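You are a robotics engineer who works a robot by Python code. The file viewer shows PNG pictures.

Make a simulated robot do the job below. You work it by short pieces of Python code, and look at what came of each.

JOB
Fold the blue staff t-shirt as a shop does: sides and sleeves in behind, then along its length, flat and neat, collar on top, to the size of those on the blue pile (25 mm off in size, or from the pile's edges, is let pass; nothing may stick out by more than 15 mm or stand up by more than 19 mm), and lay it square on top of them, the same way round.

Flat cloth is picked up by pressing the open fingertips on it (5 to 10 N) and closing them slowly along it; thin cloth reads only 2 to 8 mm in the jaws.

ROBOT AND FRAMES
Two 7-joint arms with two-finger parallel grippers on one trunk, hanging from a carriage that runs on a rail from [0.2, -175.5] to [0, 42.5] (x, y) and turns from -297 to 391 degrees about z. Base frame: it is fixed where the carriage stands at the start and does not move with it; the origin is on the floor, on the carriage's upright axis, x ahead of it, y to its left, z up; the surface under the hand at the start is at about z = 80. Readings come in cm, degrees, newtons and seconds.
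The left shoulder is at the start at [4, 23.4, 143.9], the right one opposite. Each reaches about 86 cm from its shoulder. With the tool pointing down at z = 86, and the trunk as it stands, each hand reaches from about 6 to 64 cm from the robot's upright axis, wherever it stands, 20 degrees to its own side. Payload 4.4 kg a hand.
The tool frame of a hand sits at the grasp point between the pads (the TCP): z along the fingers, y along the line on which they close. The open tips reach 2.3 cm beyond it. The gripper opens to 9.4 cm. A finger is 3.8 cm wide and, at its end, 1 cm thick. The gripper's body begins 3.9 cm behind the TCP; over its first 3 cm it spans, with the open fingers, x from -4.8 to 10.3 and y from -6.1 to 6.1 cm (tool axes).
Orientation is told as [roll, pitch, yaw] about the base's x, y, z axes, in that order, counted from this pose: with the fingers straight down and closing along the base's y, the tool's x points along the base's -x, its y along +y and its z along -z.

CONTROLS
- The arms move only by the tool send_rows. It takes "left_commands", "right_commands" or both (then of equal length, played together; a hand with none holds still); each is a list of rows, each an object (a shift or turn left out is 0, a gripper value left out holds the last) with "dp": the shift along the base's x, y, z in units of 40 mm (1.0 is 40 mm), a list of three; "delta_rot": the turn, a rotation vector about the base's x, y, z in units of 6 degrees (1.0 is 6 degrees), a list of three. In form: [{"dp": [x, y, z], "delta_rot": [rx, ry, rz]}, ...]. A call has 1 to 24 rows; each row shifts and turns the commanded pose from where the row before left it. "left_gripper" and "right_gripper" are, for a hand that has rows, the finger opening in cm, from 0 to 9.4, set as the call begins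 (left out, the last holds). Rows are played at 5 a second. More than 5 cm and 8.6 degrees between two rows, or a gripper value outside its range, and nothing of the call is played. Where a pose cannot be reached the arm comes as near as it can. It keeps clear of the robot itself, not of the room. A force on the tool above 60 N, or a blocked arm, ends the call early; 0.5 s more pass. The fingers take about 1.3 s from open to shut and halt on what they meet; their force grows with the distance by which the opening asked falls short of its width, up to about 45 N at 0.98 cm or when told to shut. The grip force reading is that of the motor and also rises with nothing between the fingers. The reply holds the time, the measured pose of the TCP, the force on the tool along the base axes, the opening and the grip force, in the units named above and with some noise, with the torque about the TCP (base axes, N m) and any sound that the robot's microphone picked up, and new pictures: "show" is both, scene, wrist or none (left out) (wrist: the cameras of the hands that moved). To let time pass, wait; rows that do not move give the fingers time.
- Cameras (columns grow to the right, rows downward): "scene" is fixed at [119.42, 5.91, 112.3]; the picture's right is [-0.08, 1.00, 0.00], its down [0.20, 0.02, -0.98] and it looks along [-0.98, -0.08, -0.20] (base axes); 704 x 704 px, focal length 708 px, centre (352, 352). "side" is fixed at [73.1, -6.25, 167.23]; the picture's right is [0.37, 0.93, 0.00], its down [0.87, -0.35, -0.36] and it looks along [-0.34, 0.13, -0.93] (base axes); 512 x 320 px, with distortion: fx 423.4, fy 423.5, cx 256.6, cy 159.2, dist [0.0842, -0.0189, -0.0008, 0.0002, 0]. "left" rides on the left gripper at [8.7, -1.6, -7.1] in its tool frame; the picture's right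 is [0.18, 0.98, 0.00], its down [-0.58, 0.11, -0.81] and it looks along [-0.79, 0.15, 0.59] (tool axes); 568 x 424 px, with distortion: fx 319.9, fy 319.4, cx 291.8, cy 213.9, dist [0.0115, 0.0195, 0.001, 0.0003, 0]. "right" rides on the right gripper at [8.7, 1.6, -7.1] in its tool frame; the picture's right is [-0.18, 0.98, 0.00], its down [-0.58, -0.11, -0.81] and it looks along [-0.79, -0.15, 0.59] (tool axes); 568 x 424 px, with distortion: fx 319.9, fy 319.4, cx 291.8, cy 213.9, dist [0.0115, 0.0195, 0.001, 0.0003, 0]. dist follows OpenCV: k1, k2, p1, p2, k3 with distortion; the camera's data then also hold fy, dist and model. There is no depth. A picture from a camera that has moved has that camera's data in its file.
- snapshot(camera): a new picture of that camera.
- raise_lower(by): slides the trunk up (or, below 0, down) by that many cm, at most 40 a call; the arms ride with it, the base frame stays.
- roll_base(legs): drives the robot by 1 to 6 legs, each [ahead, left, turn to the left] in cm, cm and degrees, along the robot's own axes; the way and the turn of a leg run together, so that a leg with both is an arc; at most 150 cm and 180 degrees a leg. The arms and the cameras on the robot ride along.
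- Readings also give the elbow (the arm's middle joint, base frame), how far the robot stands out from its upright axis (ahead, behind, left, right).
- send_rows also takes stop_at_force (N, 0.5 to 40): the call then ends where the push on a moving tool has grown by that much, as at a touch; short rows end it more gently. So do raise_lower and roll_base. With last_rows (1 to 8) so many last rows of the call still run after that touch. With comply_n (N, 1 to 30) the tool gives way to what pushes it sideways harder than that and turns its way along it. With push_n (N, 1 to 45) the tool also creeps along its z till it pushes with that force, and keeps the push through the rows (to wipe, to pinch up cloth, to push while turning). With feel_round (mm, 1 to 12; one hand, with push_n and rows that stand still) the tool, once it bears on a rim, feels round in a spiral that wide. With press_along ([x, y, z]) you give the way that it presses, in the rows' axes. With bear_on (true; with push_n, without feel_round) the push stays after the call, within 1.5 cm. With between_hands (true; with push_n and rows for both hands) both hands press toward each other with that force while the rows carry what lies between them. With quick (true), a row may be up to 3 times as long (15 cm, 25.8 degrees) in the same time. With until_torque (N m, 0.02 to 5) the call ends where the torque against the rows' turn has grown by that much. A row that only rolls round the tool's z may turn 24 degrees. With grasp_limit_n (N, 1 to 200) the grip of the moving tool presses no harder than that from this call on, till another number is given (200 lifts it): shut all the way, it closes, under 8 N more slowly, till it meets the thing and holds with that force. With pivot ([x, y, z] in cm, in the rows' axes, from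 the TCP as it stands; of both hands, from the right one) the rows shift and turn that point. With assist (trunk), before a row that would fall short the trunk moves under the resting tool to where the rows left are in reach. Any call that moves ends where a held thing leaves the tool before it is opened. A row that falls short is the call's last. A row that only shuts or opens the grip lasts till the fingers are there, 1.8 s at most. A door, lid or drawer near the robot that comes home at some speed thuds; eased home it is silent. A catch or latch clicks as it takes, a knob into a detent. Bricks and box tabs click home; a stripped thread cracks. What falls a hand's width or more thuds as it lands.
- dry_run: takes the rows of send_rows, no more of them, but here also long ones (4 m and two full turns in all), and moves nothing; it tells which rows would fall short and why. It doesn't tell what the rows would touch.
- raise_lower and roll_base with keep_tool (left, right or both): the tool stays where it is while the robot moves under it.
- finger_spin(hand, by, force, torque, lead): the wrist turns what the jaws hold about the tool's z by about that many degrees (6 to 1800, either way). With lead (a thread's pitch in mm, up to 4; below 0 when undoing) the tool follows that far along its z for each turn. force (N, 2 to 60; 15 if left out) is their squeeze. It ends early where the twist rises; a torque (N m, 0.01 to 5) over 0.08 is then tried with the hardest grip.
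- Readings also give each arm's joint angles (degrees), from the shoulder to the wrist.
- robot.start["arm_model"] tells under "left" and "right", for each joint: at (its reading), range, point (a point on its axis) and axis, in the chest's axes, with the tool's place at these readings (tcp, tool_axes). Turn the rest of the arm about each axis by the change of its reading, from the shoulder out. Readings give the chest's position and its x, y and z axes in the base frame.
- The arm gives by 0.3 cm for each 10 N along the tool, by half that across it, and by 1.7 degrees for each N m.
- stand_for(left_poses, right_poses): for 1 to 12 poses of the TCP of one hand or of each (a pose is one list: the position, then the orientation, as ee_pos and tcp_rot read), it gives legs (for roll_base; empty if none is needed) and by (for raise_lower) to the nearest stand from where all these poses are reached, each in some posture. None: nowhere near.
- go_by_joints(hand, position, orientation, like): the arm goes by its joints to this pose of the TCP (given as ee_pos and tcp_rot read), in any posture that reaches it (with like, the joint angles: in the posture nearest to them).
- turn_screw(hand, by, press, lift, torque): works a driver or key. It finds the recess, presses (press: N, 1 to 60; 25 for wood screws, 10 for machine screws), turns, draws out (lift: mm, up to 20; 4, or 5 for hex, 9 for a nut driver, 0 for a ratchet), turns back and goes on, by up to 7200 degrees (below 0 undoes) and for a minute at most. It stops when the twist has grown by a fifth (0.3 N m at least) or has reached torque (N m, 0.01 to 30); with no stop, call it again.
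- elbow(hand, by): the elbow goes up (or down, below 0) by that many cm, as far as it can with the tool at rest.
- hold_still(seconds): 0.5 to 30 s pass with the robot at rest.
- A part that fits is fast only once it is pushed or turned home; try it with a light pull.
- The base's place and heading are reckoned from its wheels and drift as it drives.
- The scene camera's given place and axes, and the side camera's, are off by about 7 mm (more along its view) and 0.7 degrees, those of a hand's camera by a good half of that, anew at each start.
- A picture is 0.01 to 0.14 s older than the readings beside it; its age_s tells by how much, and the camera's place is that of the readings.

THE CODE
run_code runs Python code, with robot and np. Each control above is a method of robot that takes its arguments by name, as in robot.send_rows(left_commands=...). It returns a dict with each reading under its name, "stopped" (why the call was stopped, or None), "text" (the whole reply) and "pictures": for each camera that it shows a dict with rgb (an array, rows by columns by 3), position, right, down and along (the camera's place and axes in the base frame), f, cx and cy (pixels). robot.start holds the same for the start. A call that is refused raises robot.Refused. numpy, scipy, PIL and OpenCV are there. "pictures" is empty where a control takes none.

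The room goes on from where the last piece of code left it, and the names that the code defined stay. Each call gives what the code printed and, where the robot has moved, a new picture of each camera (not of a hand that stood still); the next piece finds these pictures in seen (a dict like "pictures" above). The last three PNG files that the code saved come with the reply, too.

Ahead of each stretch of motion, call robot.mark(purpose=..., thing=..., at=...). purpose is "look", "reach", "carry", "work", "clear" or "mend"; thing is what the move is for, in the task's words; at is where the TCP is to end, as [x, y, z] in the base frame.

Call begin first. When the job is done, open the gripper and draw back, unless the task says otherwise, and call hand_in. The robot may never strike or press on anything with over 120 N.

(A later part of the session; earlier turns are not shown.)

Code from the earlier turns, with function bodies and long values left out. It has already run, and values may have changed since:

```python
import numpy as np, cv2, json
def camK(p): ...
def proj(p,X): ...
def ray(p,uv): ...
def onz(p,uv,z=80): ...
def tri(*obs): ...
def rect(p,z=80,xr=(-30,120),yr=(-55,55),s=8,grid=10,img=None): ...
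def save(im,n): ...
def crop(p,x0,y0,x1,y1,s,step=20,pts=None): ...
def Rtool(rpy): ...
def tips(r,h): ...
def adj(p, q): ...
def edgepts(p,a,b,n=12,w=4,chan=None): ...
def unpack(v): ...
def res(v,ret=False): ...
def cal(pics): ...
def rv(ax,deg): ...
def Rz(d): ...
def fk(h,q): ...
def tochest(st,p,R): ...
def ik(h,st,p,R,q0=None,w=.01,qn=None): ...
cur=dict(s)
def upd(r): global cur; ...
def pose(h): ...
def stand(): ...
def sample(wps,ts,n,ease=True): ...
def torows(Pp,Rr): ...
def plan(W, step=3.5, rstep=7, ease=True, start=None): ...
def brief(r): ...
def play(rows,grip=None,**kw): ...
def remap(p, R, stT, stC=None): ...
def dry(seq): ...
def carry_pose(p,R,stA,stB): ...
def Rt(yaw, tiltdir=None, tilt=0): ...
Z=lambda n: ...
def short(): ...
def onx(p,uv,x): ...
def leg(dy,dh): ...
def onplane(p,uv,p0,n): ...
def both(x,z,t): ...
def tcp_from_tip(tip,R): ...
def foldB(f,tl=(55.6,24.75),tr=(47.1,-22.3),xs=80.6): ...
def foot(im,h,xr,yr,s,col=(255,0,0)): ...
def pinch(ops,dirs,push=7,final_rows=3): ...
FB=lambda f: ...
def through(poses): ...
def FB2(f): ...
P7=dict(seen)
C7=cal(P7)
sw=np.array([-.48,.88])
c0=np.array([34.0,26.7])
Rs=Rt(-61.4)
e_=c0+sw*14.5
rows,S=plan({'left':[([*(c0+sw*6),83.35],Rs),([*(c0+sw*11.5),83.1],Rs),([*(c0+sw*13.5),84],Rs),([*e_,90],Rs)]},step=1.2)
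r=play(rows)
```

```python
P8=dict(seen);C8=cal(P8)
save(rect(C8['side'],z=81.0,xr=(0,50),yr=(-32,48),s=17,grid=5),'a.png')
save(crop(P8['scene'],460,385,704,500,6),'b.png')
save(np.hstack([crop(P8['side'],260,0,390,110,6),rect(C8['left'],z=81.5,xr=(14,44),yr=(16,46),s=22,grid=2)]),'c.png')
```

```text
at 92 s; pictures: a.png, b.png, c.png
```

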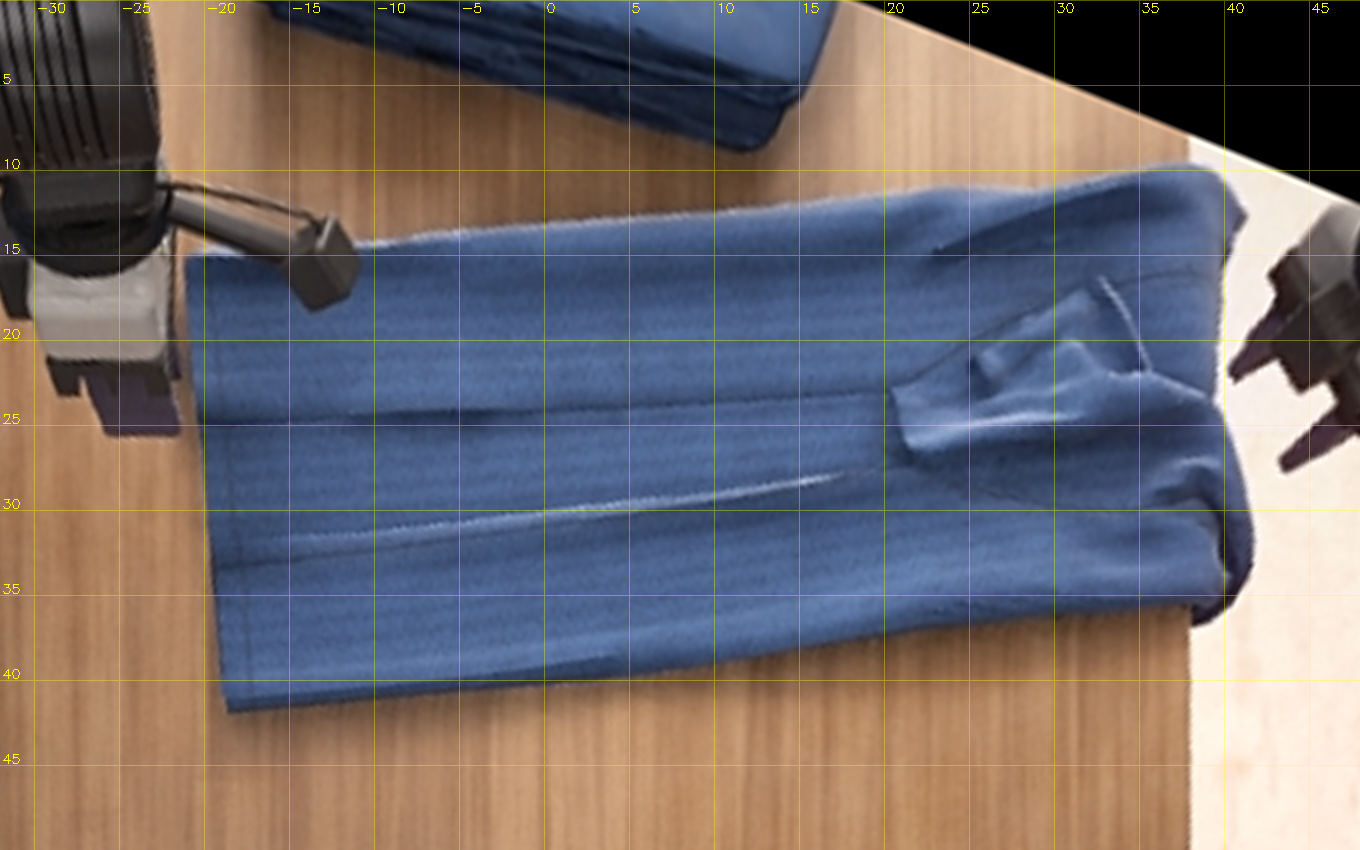

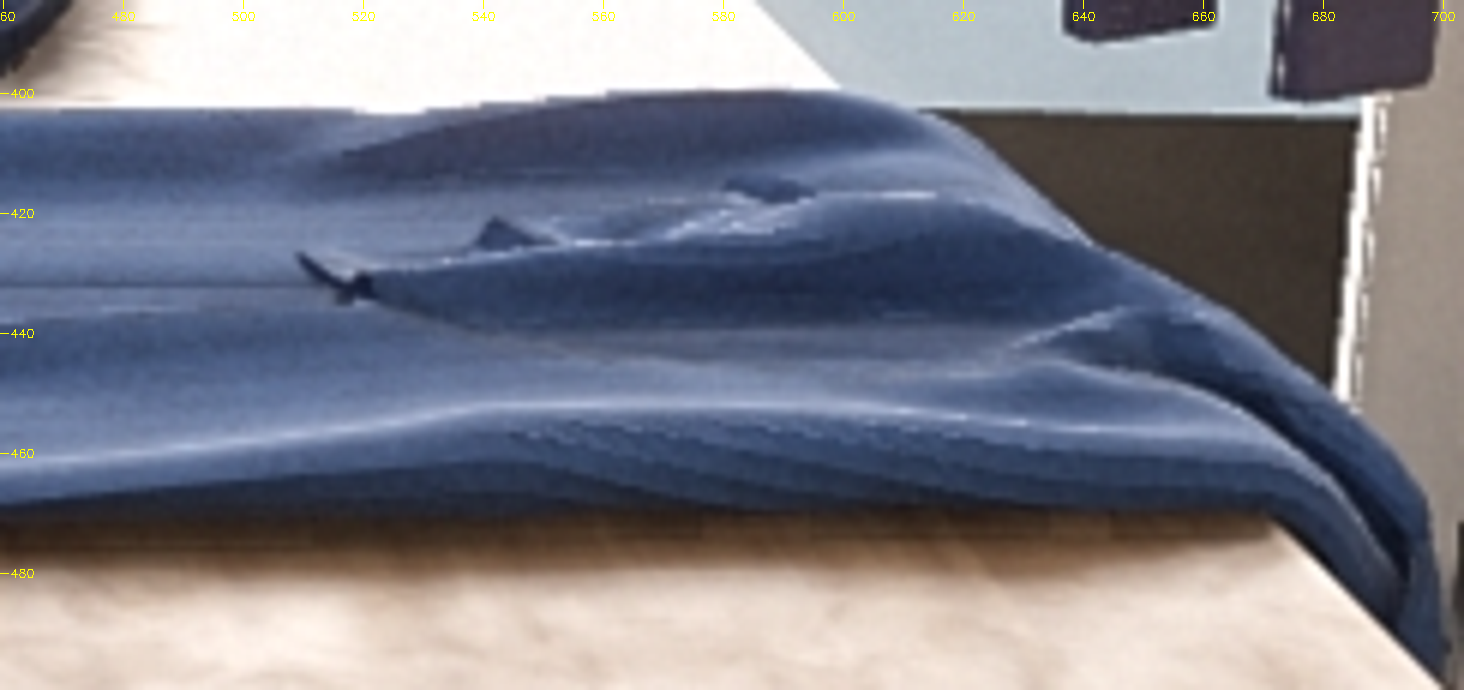

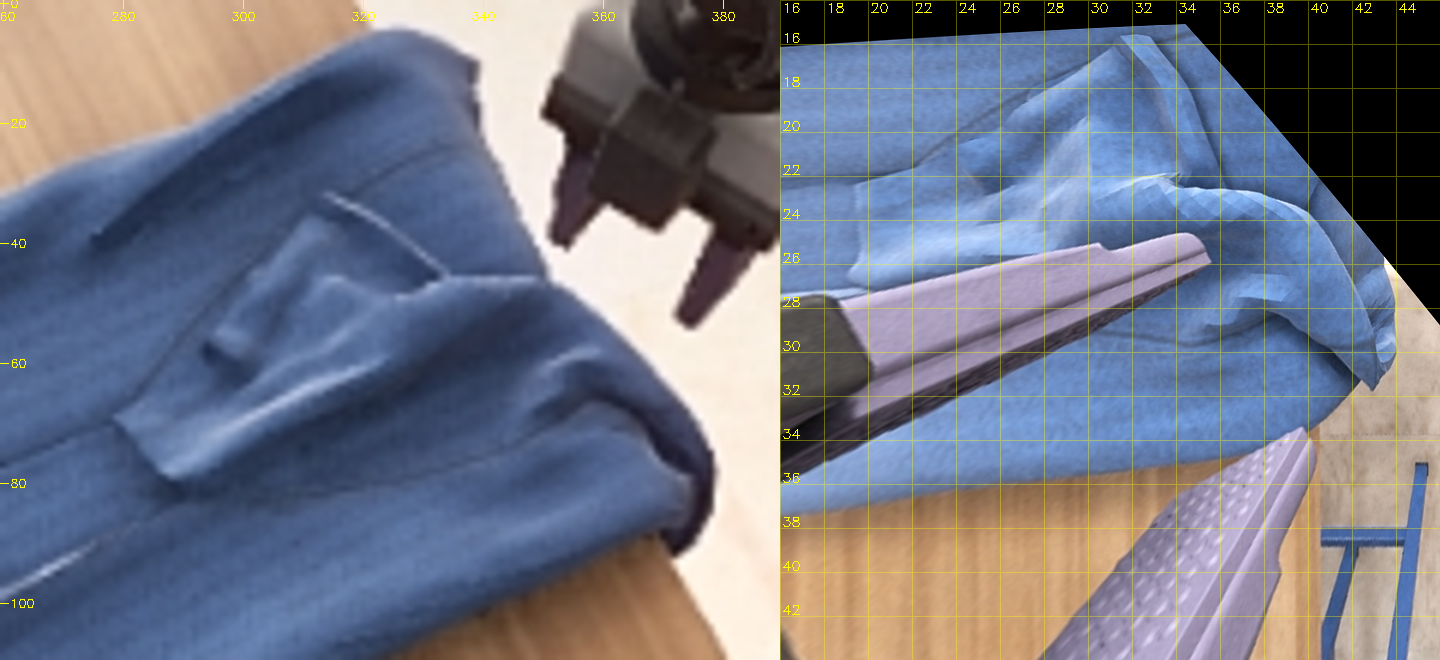

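```python
hA=np.array([14.7,-20.9]);hB=np.array([41.6,-18.5])
tt=(hB-hA)/np.linalg.norm(hB-hA);nn=np.array([-tt[1],tt[0]]);yawS=np.degrees(np.arctan2(tt[1],tt[0]));print(tt,nn,yawS)
gA=hA+5.1*tt;gB=hB-4.6*tt
def two(sn,z,tilt):
    # both hands sn cm along the strip from the hem; tilt>0: fingers point toward the collar
    return {'right':([*(gA+sn*nn),z],Rt(yawS,nn,tilt)),'left':([*(gB+sn*nn),z],Rt(yawS-180,nn,tilt))}
st4=(27,-55,130);st5=(27,-55,146);st6=(42,-55,146)
mid={'left':([40,10,100],Rt(-120)),'right':([28,-12,98],Rt(-45))}
seq=[((29,-35,130),mid),(st4,two(1.3,92,6)),(st4,two(1.3,82.3,6)),(st4,two(-4,86,10)),(st5,two(-4,108,10)),(st6,two(12,113,0)),(st6,two(25,104,-20)),(st6,two(36,93,-35)),(st6,two(45,84,-42)),(st6,two(45,84,0)),(st6,two(45,83,-13))]
r=dry(seq)
```

```text
[1.   0.09] [-0.09  1.  ] 5.098391821152296
left hand would fall short: row 4 (row 4: the arm is stretched; short by 0.8 cm and 0.0 degrees; another posture of the arm reaches the last pose; with assist the robot looks for a place from which the rows are in reach)
at 92 s; pictures: scene, side
```

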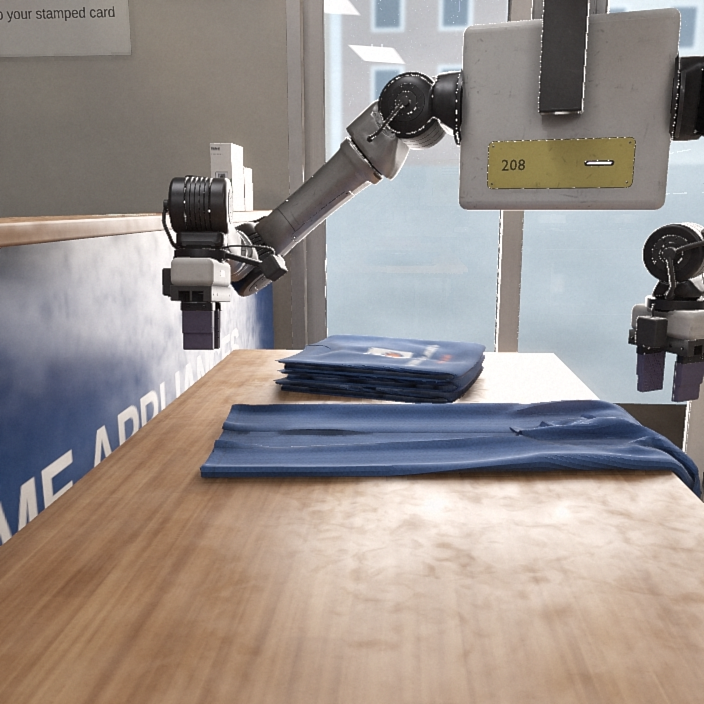

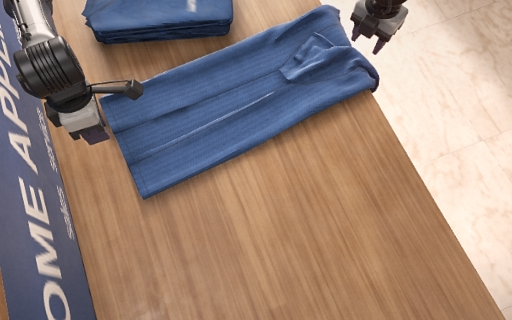

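```python
zc=stand()[2]
st4=(25,-58,zc);st5=(25,-58,145);st6=(42,-58,145)
hov=two(1.3,90,6)
pre={h:carry_pose(*hov[h],st4,stand()) for h in hov};print({h:pre[h][0] for h in pre})
seq=[(stand(),pre),(st4,two(1.3,82.3,6)),(st4,two(-4.5,85,0)),(st5,two(-4.5,108,0)),(st6,two(12,113,0)),(st6,two(25,104,-20)),(st6,two(36,93,-35)),(st6,two(45,84,-42)),(st6,two(45,84,0)),(st6,two(45,83,-13))]
r=dry(seq)
```

```text
{'right': array([44.29, 10.83, 90.  ]), 'left': array([55.99, 23.59, 90.  ])}
every row is in reach
at 92 s; pictures: scene, side
```

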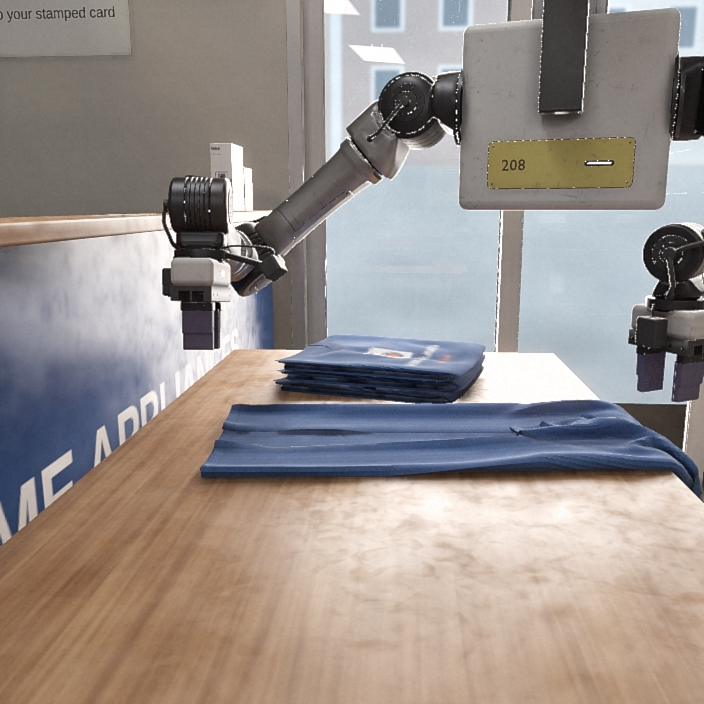

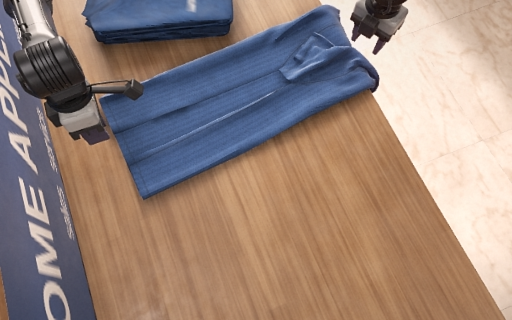

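```python
robot.mark(purpose='reach',thing='hem of the blue staff t-shirt',at=[float(gA[0]),float(gA[1]+1.3),82.8])
rows,S=plan({h:[pre[h]] for h in pre},step=4,rstep=7.5)
r=play(rows,grip={'left':3.8,'right':3.8}); brief(r)
el=np.array(cur['right_elbow']); e2=carry_pose(el,np.eye(3),stand(),st4)[0]; print('elbow after turn',e2)
if not r['stopped'] and el[2]>95 and e2[1]>-23:
    r=upd(robot.roll_base(legs=[leg(st4[0]-stand()[0],st4[1]-stand()[1])])); brief(r)
```

```text
stopped: None t 97.1 stand [0.21, 30.17, -15.6] 127.03
  left [55.94, 23.53, 90.03] [-6.2, -0.4, -132.7] F [-1.7, 1.2, 0.8] open 3.75 0.0 elb [47.2, 49.7, 121.1] q [82.7, 16.8, -114.4, 75.3, 93.7, -67.7, -58.6]
  right [44.31, 10.83, 90.01] [5.9, 0.1, 47.8] F [-0.8, 0.4, -0.6] open 3.75 0.0 elb [20.1, -10.4, 102.3] q [44.3, 19.9, -60.0, 93.7, 53.6, -101.1, -4.3]
  left joints allow a turn about the tool's z of: [110.0, -230.0]
  right joints allow a turn about the tool's z of: [190.0, -180.0]
elbow after turn [-12.51 -18.51 102.2 ]
stopped: None t 99.5 stand [0.07, 25.07, -58.0] 127.02
  left [37.18, -17.4, 90.06] [-6.2, -0.3, -174.7] F [0.3, 0.7, 0.3] open 3.75 0.0 elb [48.1, 7.9, 121.09] q [82.8, 16.9, -114.4, 75.3, 93.7, -67.7, -58.6]
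  right [20.0, -19.03, 89.97] [5.9, 0.0, 5.6] F [1.9, 0.8, 0.8] open 3.75 0.1 elb [-12.2, -18.6, 102.2] q [44.3, 19.8, -59.9, 93.7, 53.6, -101.0, -4.2]
at 100 s; pictures: scene, right, left, side
```

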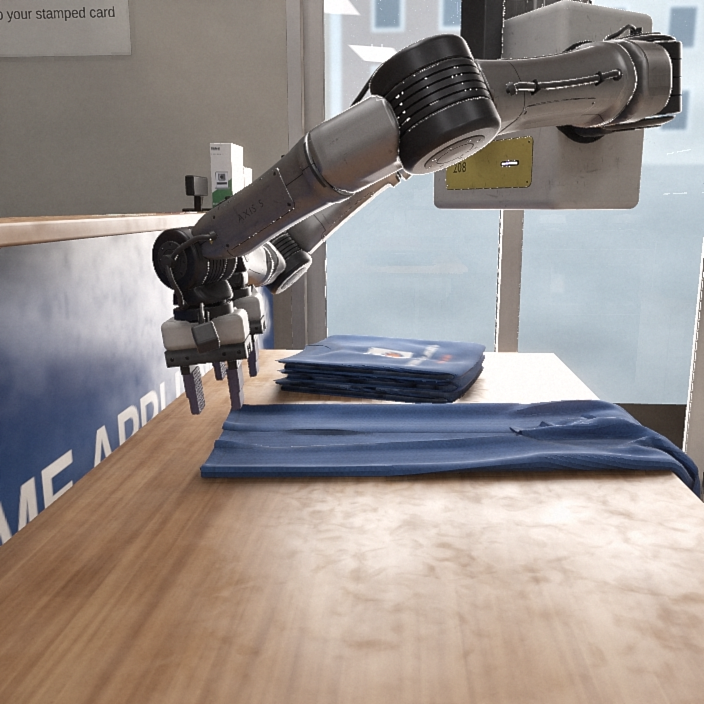

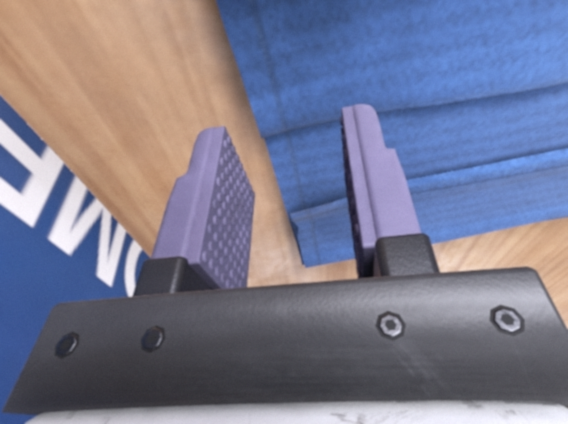

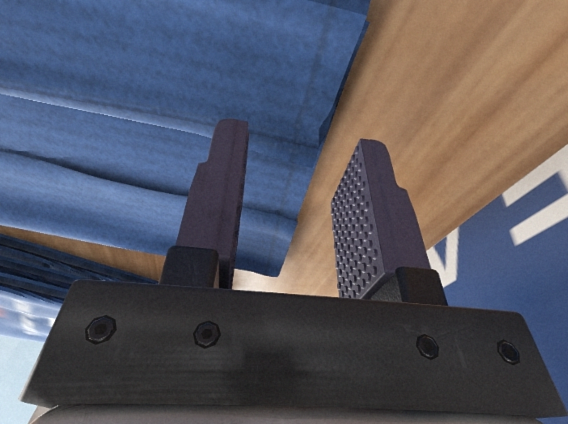

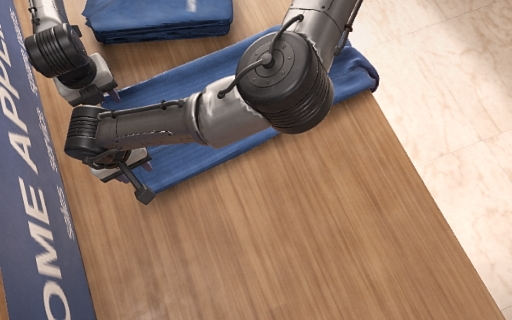

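```python
P9=dict(seen);C9=cal(P9)
xr=(10,46);yr=(-28,-8)
a=foot(rect(C9['right'],z=80.5,xr=xr,yr=yr,s=28,grid=2),'right',xr,yr,28)
b=foot(rect(C9['left'],z=80.5,xr=xr,yr=yr,s=28,grid=2),'left',xr,yr,28)
save(np.hstack([a,b]),'a.png')
print(onz(C9['right'],edgepts(P9['right'],(220,10),(261,128),5),80.7))
print(onz(C9['left'],edgepts(P9['left'],(365,25),(325,140),5),80.6),onz(C9['left'],edgepts(P9['left'],(317,160),(300,212),3),80.3))
```

```text
[[ 16.91 -21.19  80.7 ]
 [ 18.23 -21.08  80.7 ]
 [ 19.76 -20.91  80.7 ]
 [ 21.57 -20.75  80.7 ]
 [ 23.7  -20.53  80.7 ]]
[[ 40.74 -18.84  80.6 ]
 [ 39.35 -18.92  80.6 ]
 [ 37.72 -19.21  80.6 ]
 [ 35.8  -19.41  80.6 ]
 [ 33.52 -19.63  80.6 ]] [[ 31.35 -19.86  80.3 ]
 [ 28.46 -20.11  80.3 ]
 [ 24.92 -20.41  80.3 ]]
at 100 s; pictures: a.png
```

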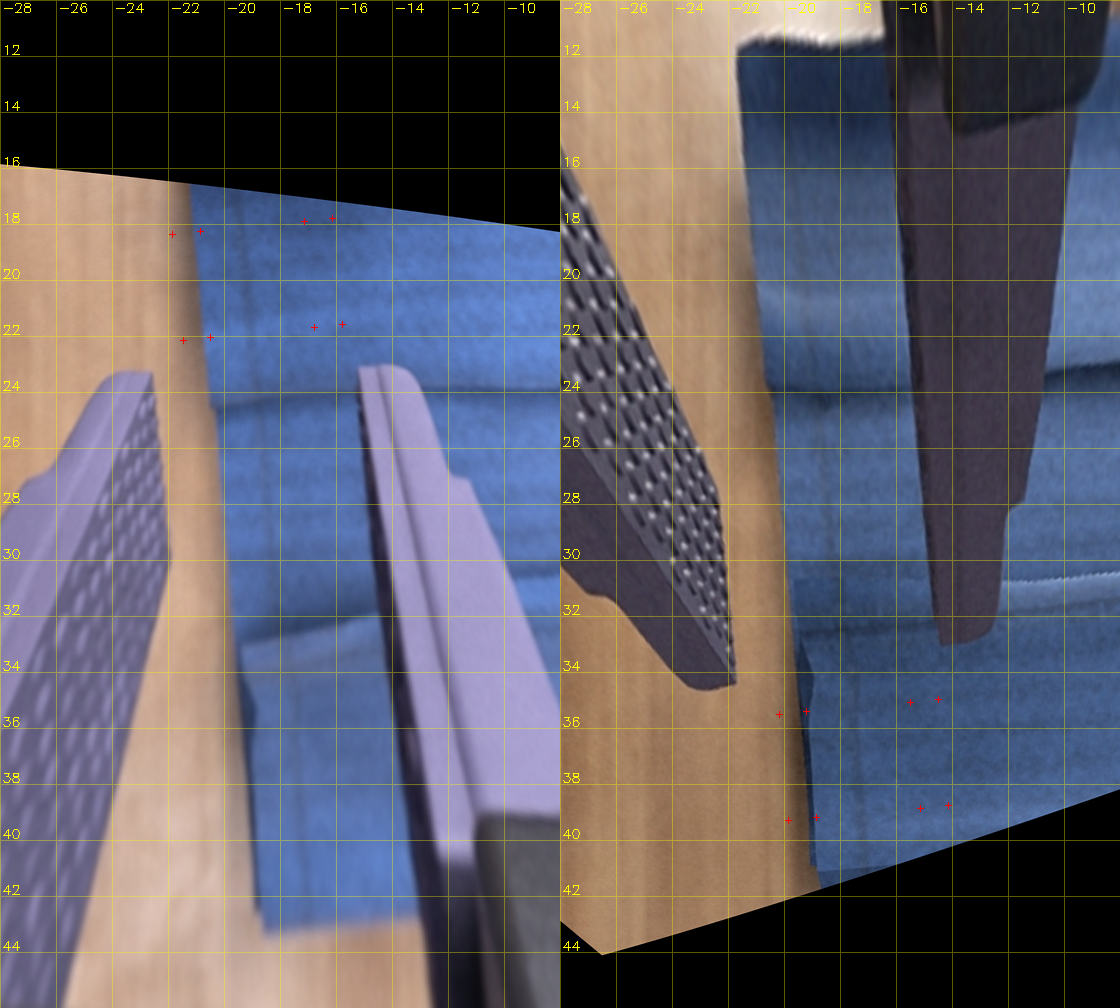

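```python
gA=np.array([20.0,-20.85]);gB=np.array([37.2,-19.25])
d=two(1.05,83.1,6)
rows,S=plan({h:[d[h]] for h in d},step=1.8)
r=play(rows); short()
r=upd(robot.send_rows(left_commands=Z(3),right_commands=Z(3),push_n=7)); brief(r)
def pinch2(ops,dvec,dtilts,tdir,push=7):
    hs=('left','right'); prev={h:cur[h+'_opening'] for h in hs}
    ax=np.cross([0,0,-1.],np.r_[tdir,0])
    for g,dt in zip(ops,dtilts):
        a={}
        for h in hs:
            dd=(prev[h]-max(g,.7))/2; prev[h]=g
            v=np.r_[dvec,0]*dd-np.r_[tdir,0]*2.3*np.radians(dt)
            a[h+'_commands']=[dict(dp=[float(x) for x in v/4],delta_rot=[float(x) for x in ax*dt/6])]+(Z(3) if g==0 else [])
            a[h+'_gripper']=g
        r=upd(robot.send_rows(**a,push_n=push)); short()
        if r['stopped']: print(r['stopped']);break
    return r
r=pinch2([2.6,1.5,0],nn,[2,3,0],nn); brief(r)
```

```text
100.8 ('l', [37.08, -18.25, 83.11], [0.8, 0.3, -0.3], 3.75, 0.0) ('r', [19.88, -19.86, 83.08], [-0.2, 1.0, 1.3], 3.75, 0.1)
stopped: None t 101.6 stand [0.08, 25.06, -58.0] 127.05
  left [37.09, -18.25, 82.56] [-5.7, 0.0, -174.7] F [0.5, 3.1, 9.2] open 3.72 0.0 elb [45.2, 6.9, 115.7] q [74.2, 12.3, -114.2, 63.6, 90.4, -63.8, -63.0]
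  right [19.91, -19.87, 82.61] [5.9, 0.1, 5.1] F [0.9, -0.7, 3.2] open 3.75 0.5 elb [-12.3, -16.8, 100.4] q [40.8, 18.5, -62.3, 84.0, 49.5, -92.0, -9.4]
  left joints allow a turn about the tool's z of: [100.0, -230.0]
  right joints allow a turn about the tool's z of: [220.0, -170.0]
102.5 ('l', [37.09, -17.97, 82.58], [1.6, -2.0, 4.0], 2.62, 0.8) ('r', [19.9, -19.53, 82.61], [2.5, -2.0, 4.9], 2.38, 1.5)
103.5 ('l', [37.1, -17.64, 82.58], [1.4, -4.5, 7.2], 1.48, 3.5) ('r', [19.83, -19.21, 82.62], [3.0, -2.5, 4.9], 1.45, 3.6)
104.6 ('l', [37.04, -17.14, 82.61], [1.4, -2.8, 6.8], 0.45, 27.8) ('r', [19.92, -18.55, 82.81], [2.2, 2.6, 10.0], 0.39, 45.3)
stopped: None t 104.6 stand [0.08, 25.06, -58.0] 127.03
  left [37.04, -17.14, 82.61] [-10.9, 0.0, -174.8] F [1.4, -2.8, 6.8] open 0.45 27.8 elb [44.9, 6.8, 115.4] q [73.8, 11.8, -114.0, 62.4, 93.0, -68.6, -64.8]
  right [19.92, -18.55, 82.81] [11.1, -0.2, 5.1] F [2.2, 2.6, 10.0] open 0.39 45.3 elb [-12.2, -16.5, 100.1] q [40.0, 18.0, -60.9, 83.9, 53.6, -93.4, -9.9]
  left joints allow a turn about the tool's z of: [100.0, -240.0]
  right joints allow a turn about the tool's z of: [210.0, -170.0]
at 105 s; pictures: scene, right, left, side
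```

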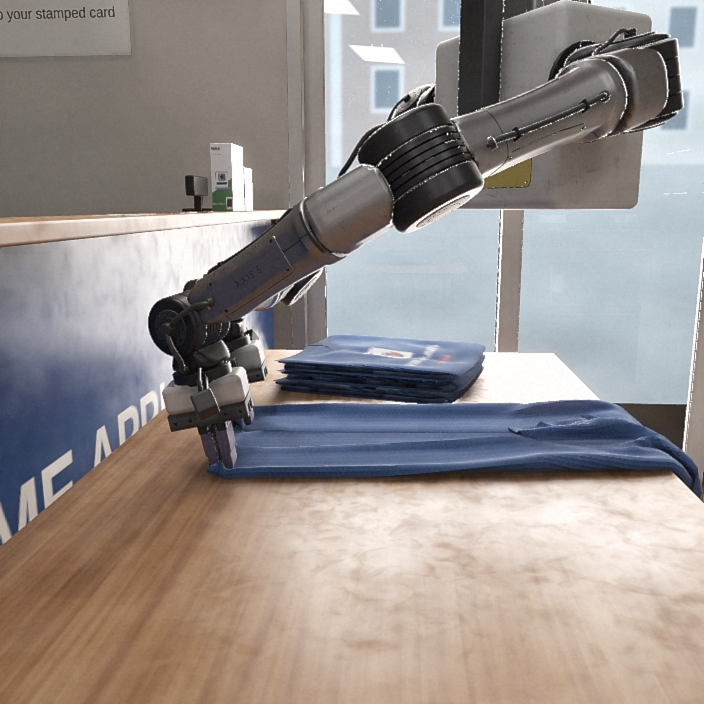

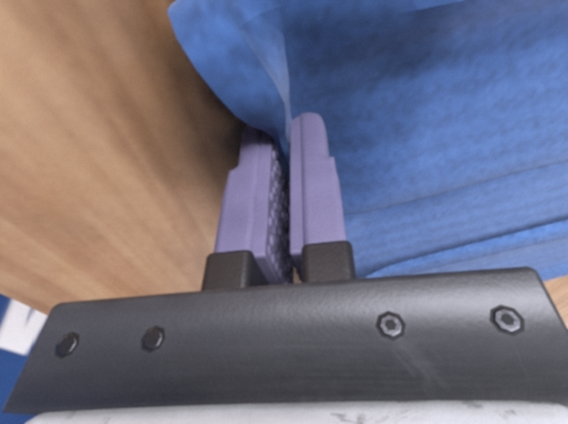

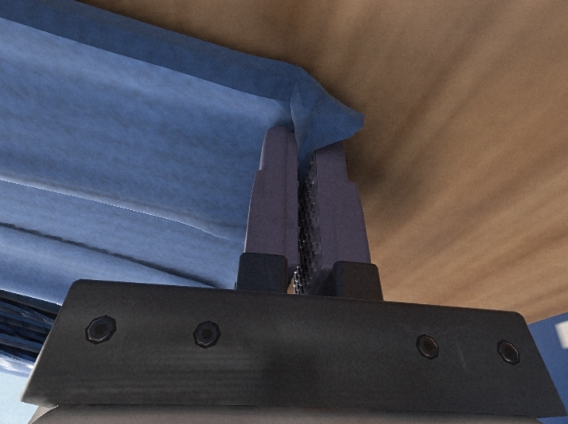

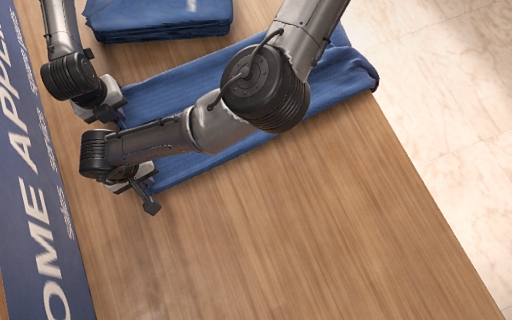

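```python
# grip points (fingertip line) as pinched
gA=np.array([19.9,-18.2]);gB=np.array([37.05,-16.75])
robot.mark(purpose='work',thing='hem of the blue staff t-shirt',at=[20.4,-24.2,88.])
W={'left':[],'right':[]}
for sn,z,t in[(-1.5,84.2,10),(-6,88,4)]:
    d=two(sn,z,t)
    for h in d: W[h].append(d[h])
rows,S=plan(W,step=1.3)
r=play(rows); brief(r)
```

```text
stopped: None t 106.5 stand [0.08, 25.05, -58.0] 127.02
  left [37.48, -22.49, 87.71] [-4.2, -0.1, -174.8] F [-0.3, 2.3, -1.7] open 0.43 27.8 elb [44.1, 5.2, 117.7] q [77.2, 9.6, -109.8, 58.4, 92.3, -68.6, -66.9]
  right [20.23, -24.1, 87.67] [3.8, 0.1, 4.8] F [1.2, 1.5, 0.1] open 0.39 45.0 elb [-11.8, -19.1, 103.0] q [45.9, 19.7, -59.9, 84.1, 51.7, -96.0, -11.0]
  left joints allow a turn about the tool's z of: [100.0, -240.0]
  right joints allow a turn about the tool's z of: [220.0, -170.0]
at 106 s; pictures: scene, right, left, side
```

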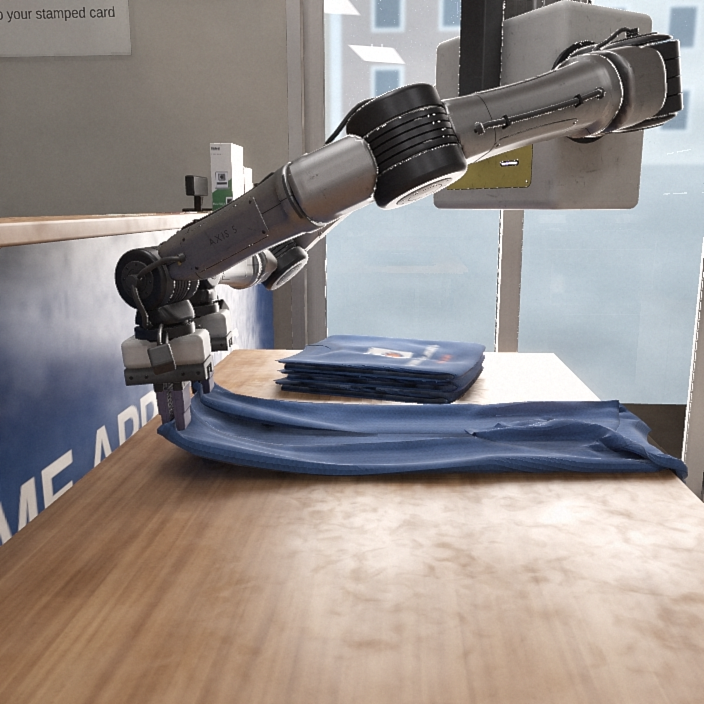

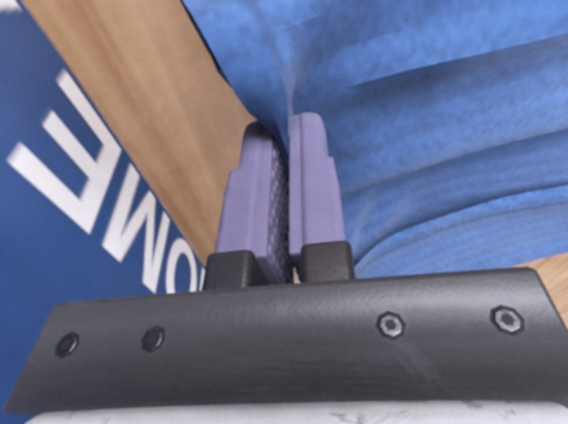

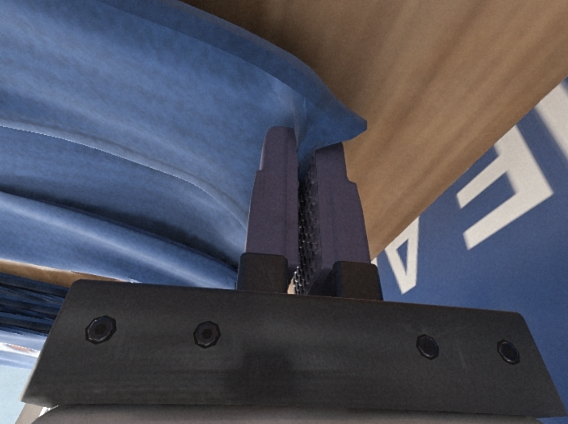

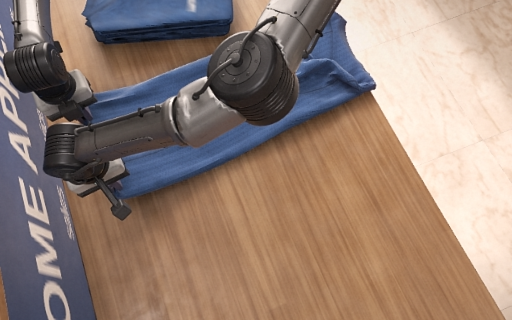

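```python
P10=dict(seen);C10=cal(P10)
save(crop(P10['scene'],140,370,320,490,7),'a.png')
save(crop(P10['scene'],440,385,704,495,5),'b.png')
save(crop(P10['side'],280,0,390,110,9),'c.png')
```

```text
at 106 s; pictures: a.png, b.png, c.png
```

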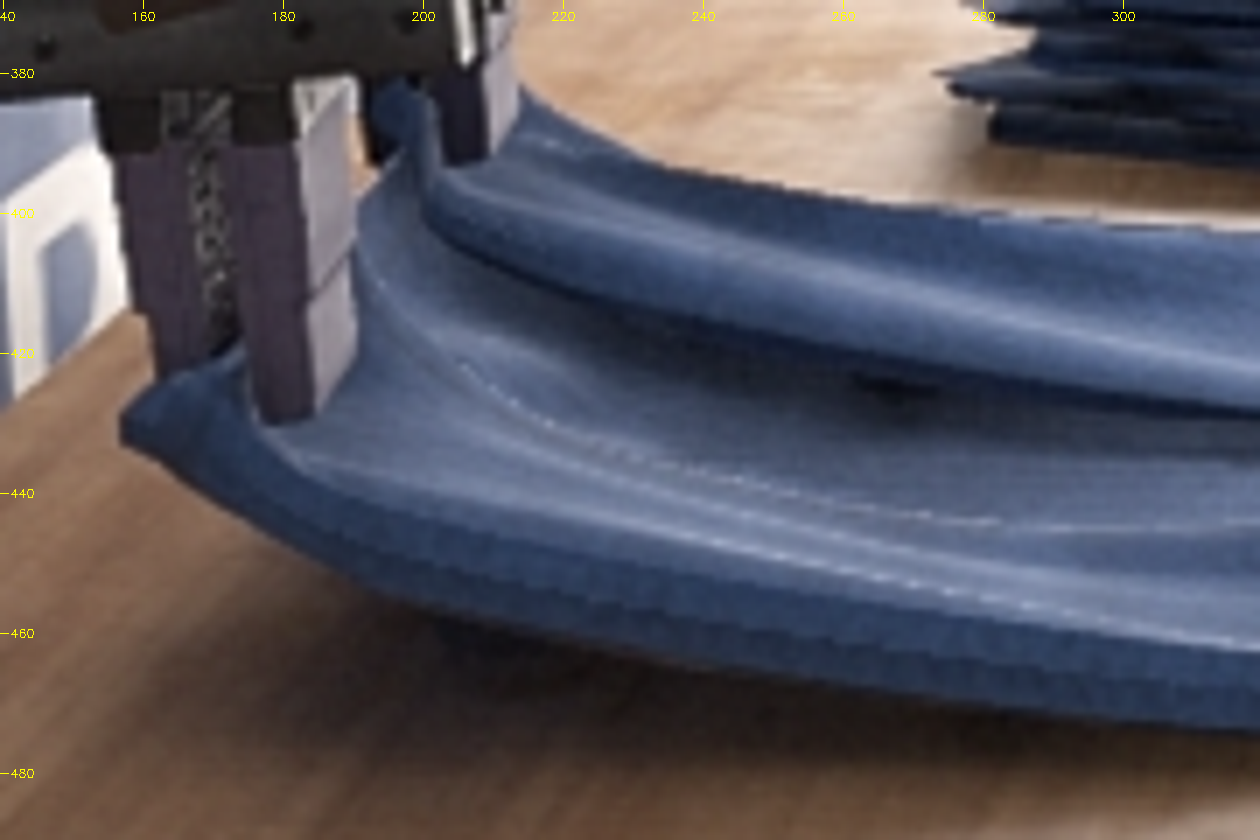

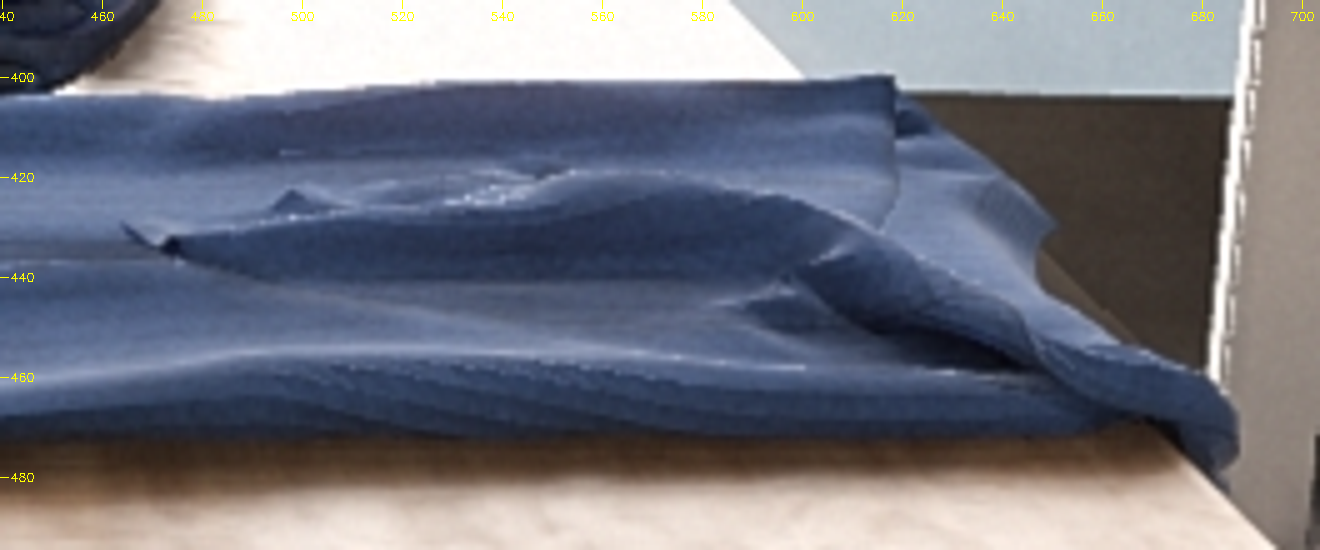

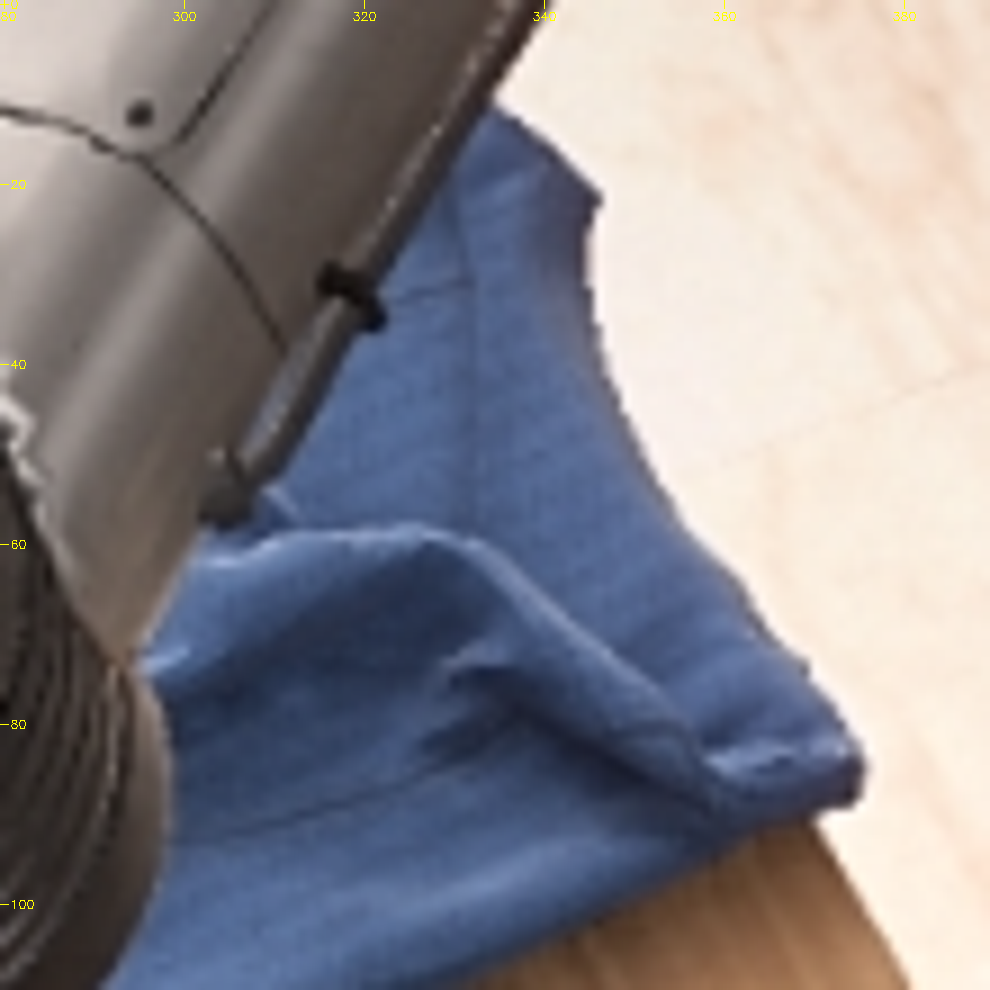

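```python
r=upd(robot.raise_lower(by=20)); brief(r)
```

```text
stopped: None t 110.4 stand [0.08, 25.05, -58.0] 146.96
  left [37.48, -22.42, 107.68] [-4.2, -0.1, -174.8] F [1.5, 1.3, -1.8] open 0.43 27.5 elb [44.1, 5.2, 138.0] q [77.8, 9.6, -111.0, 58.7, 93.3, -67.9, -66.7]
  right [20.27, -24.09, 107.6] [3.8, 0.1, 4.8] F [1.6, 0.2, -2.8] open 0.39 44.8 elb [-11.7, -19.2, 123.0] q [46.0, 19.7, -60.1, 84.1, 51.7, -95.9, -10.9]
at 110 s; pictures: scene, right, left, side
```

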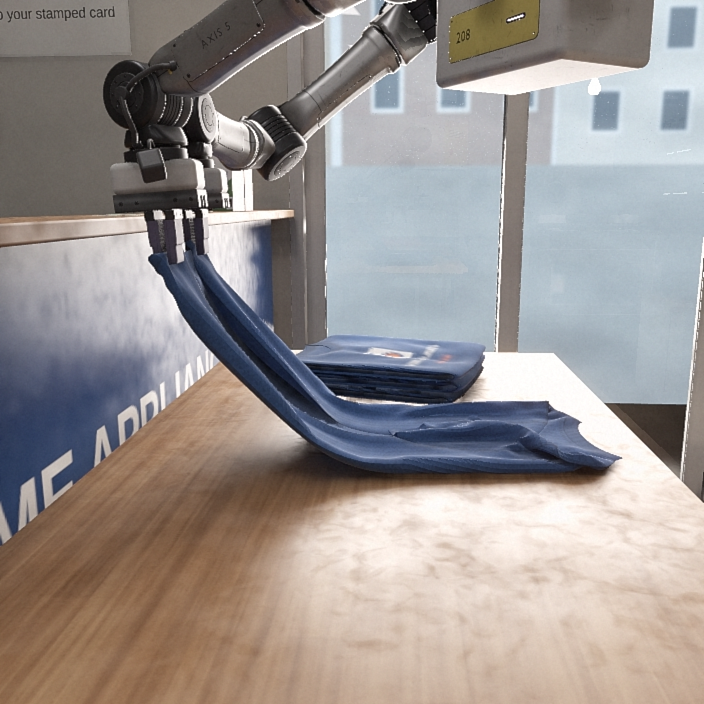

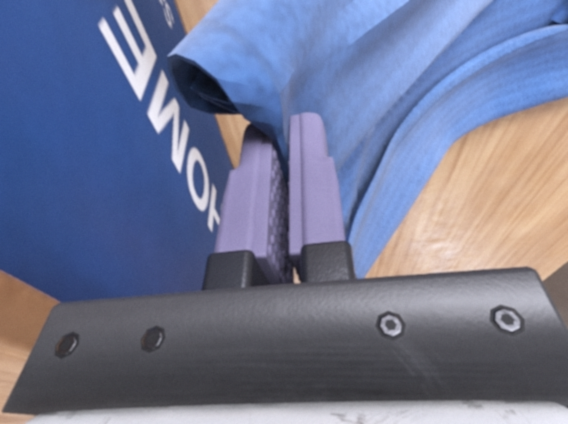

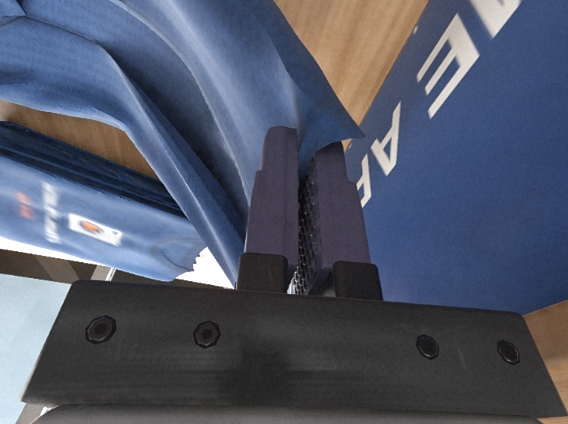

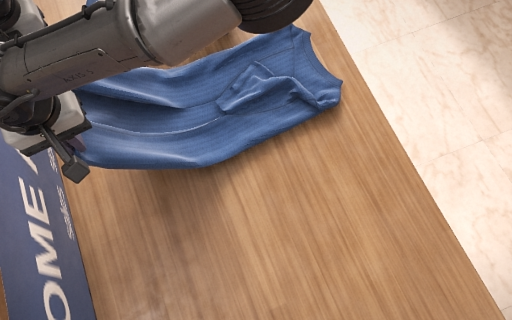

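```python
P11=dict(seen);C11=cal(P11)
save(rect(C11['side'],z=80.8,xr=(5,45),yr=(-10,42),s=24,grid=2),'a.png')
save(crop(P11['scene'],370,385,640,490,5),'b.png')
save(crop(P11['side'],205,15,355,135,8),'c.png')
```

```text
at 110 s; pictures: a.png, b.png, c.png
```

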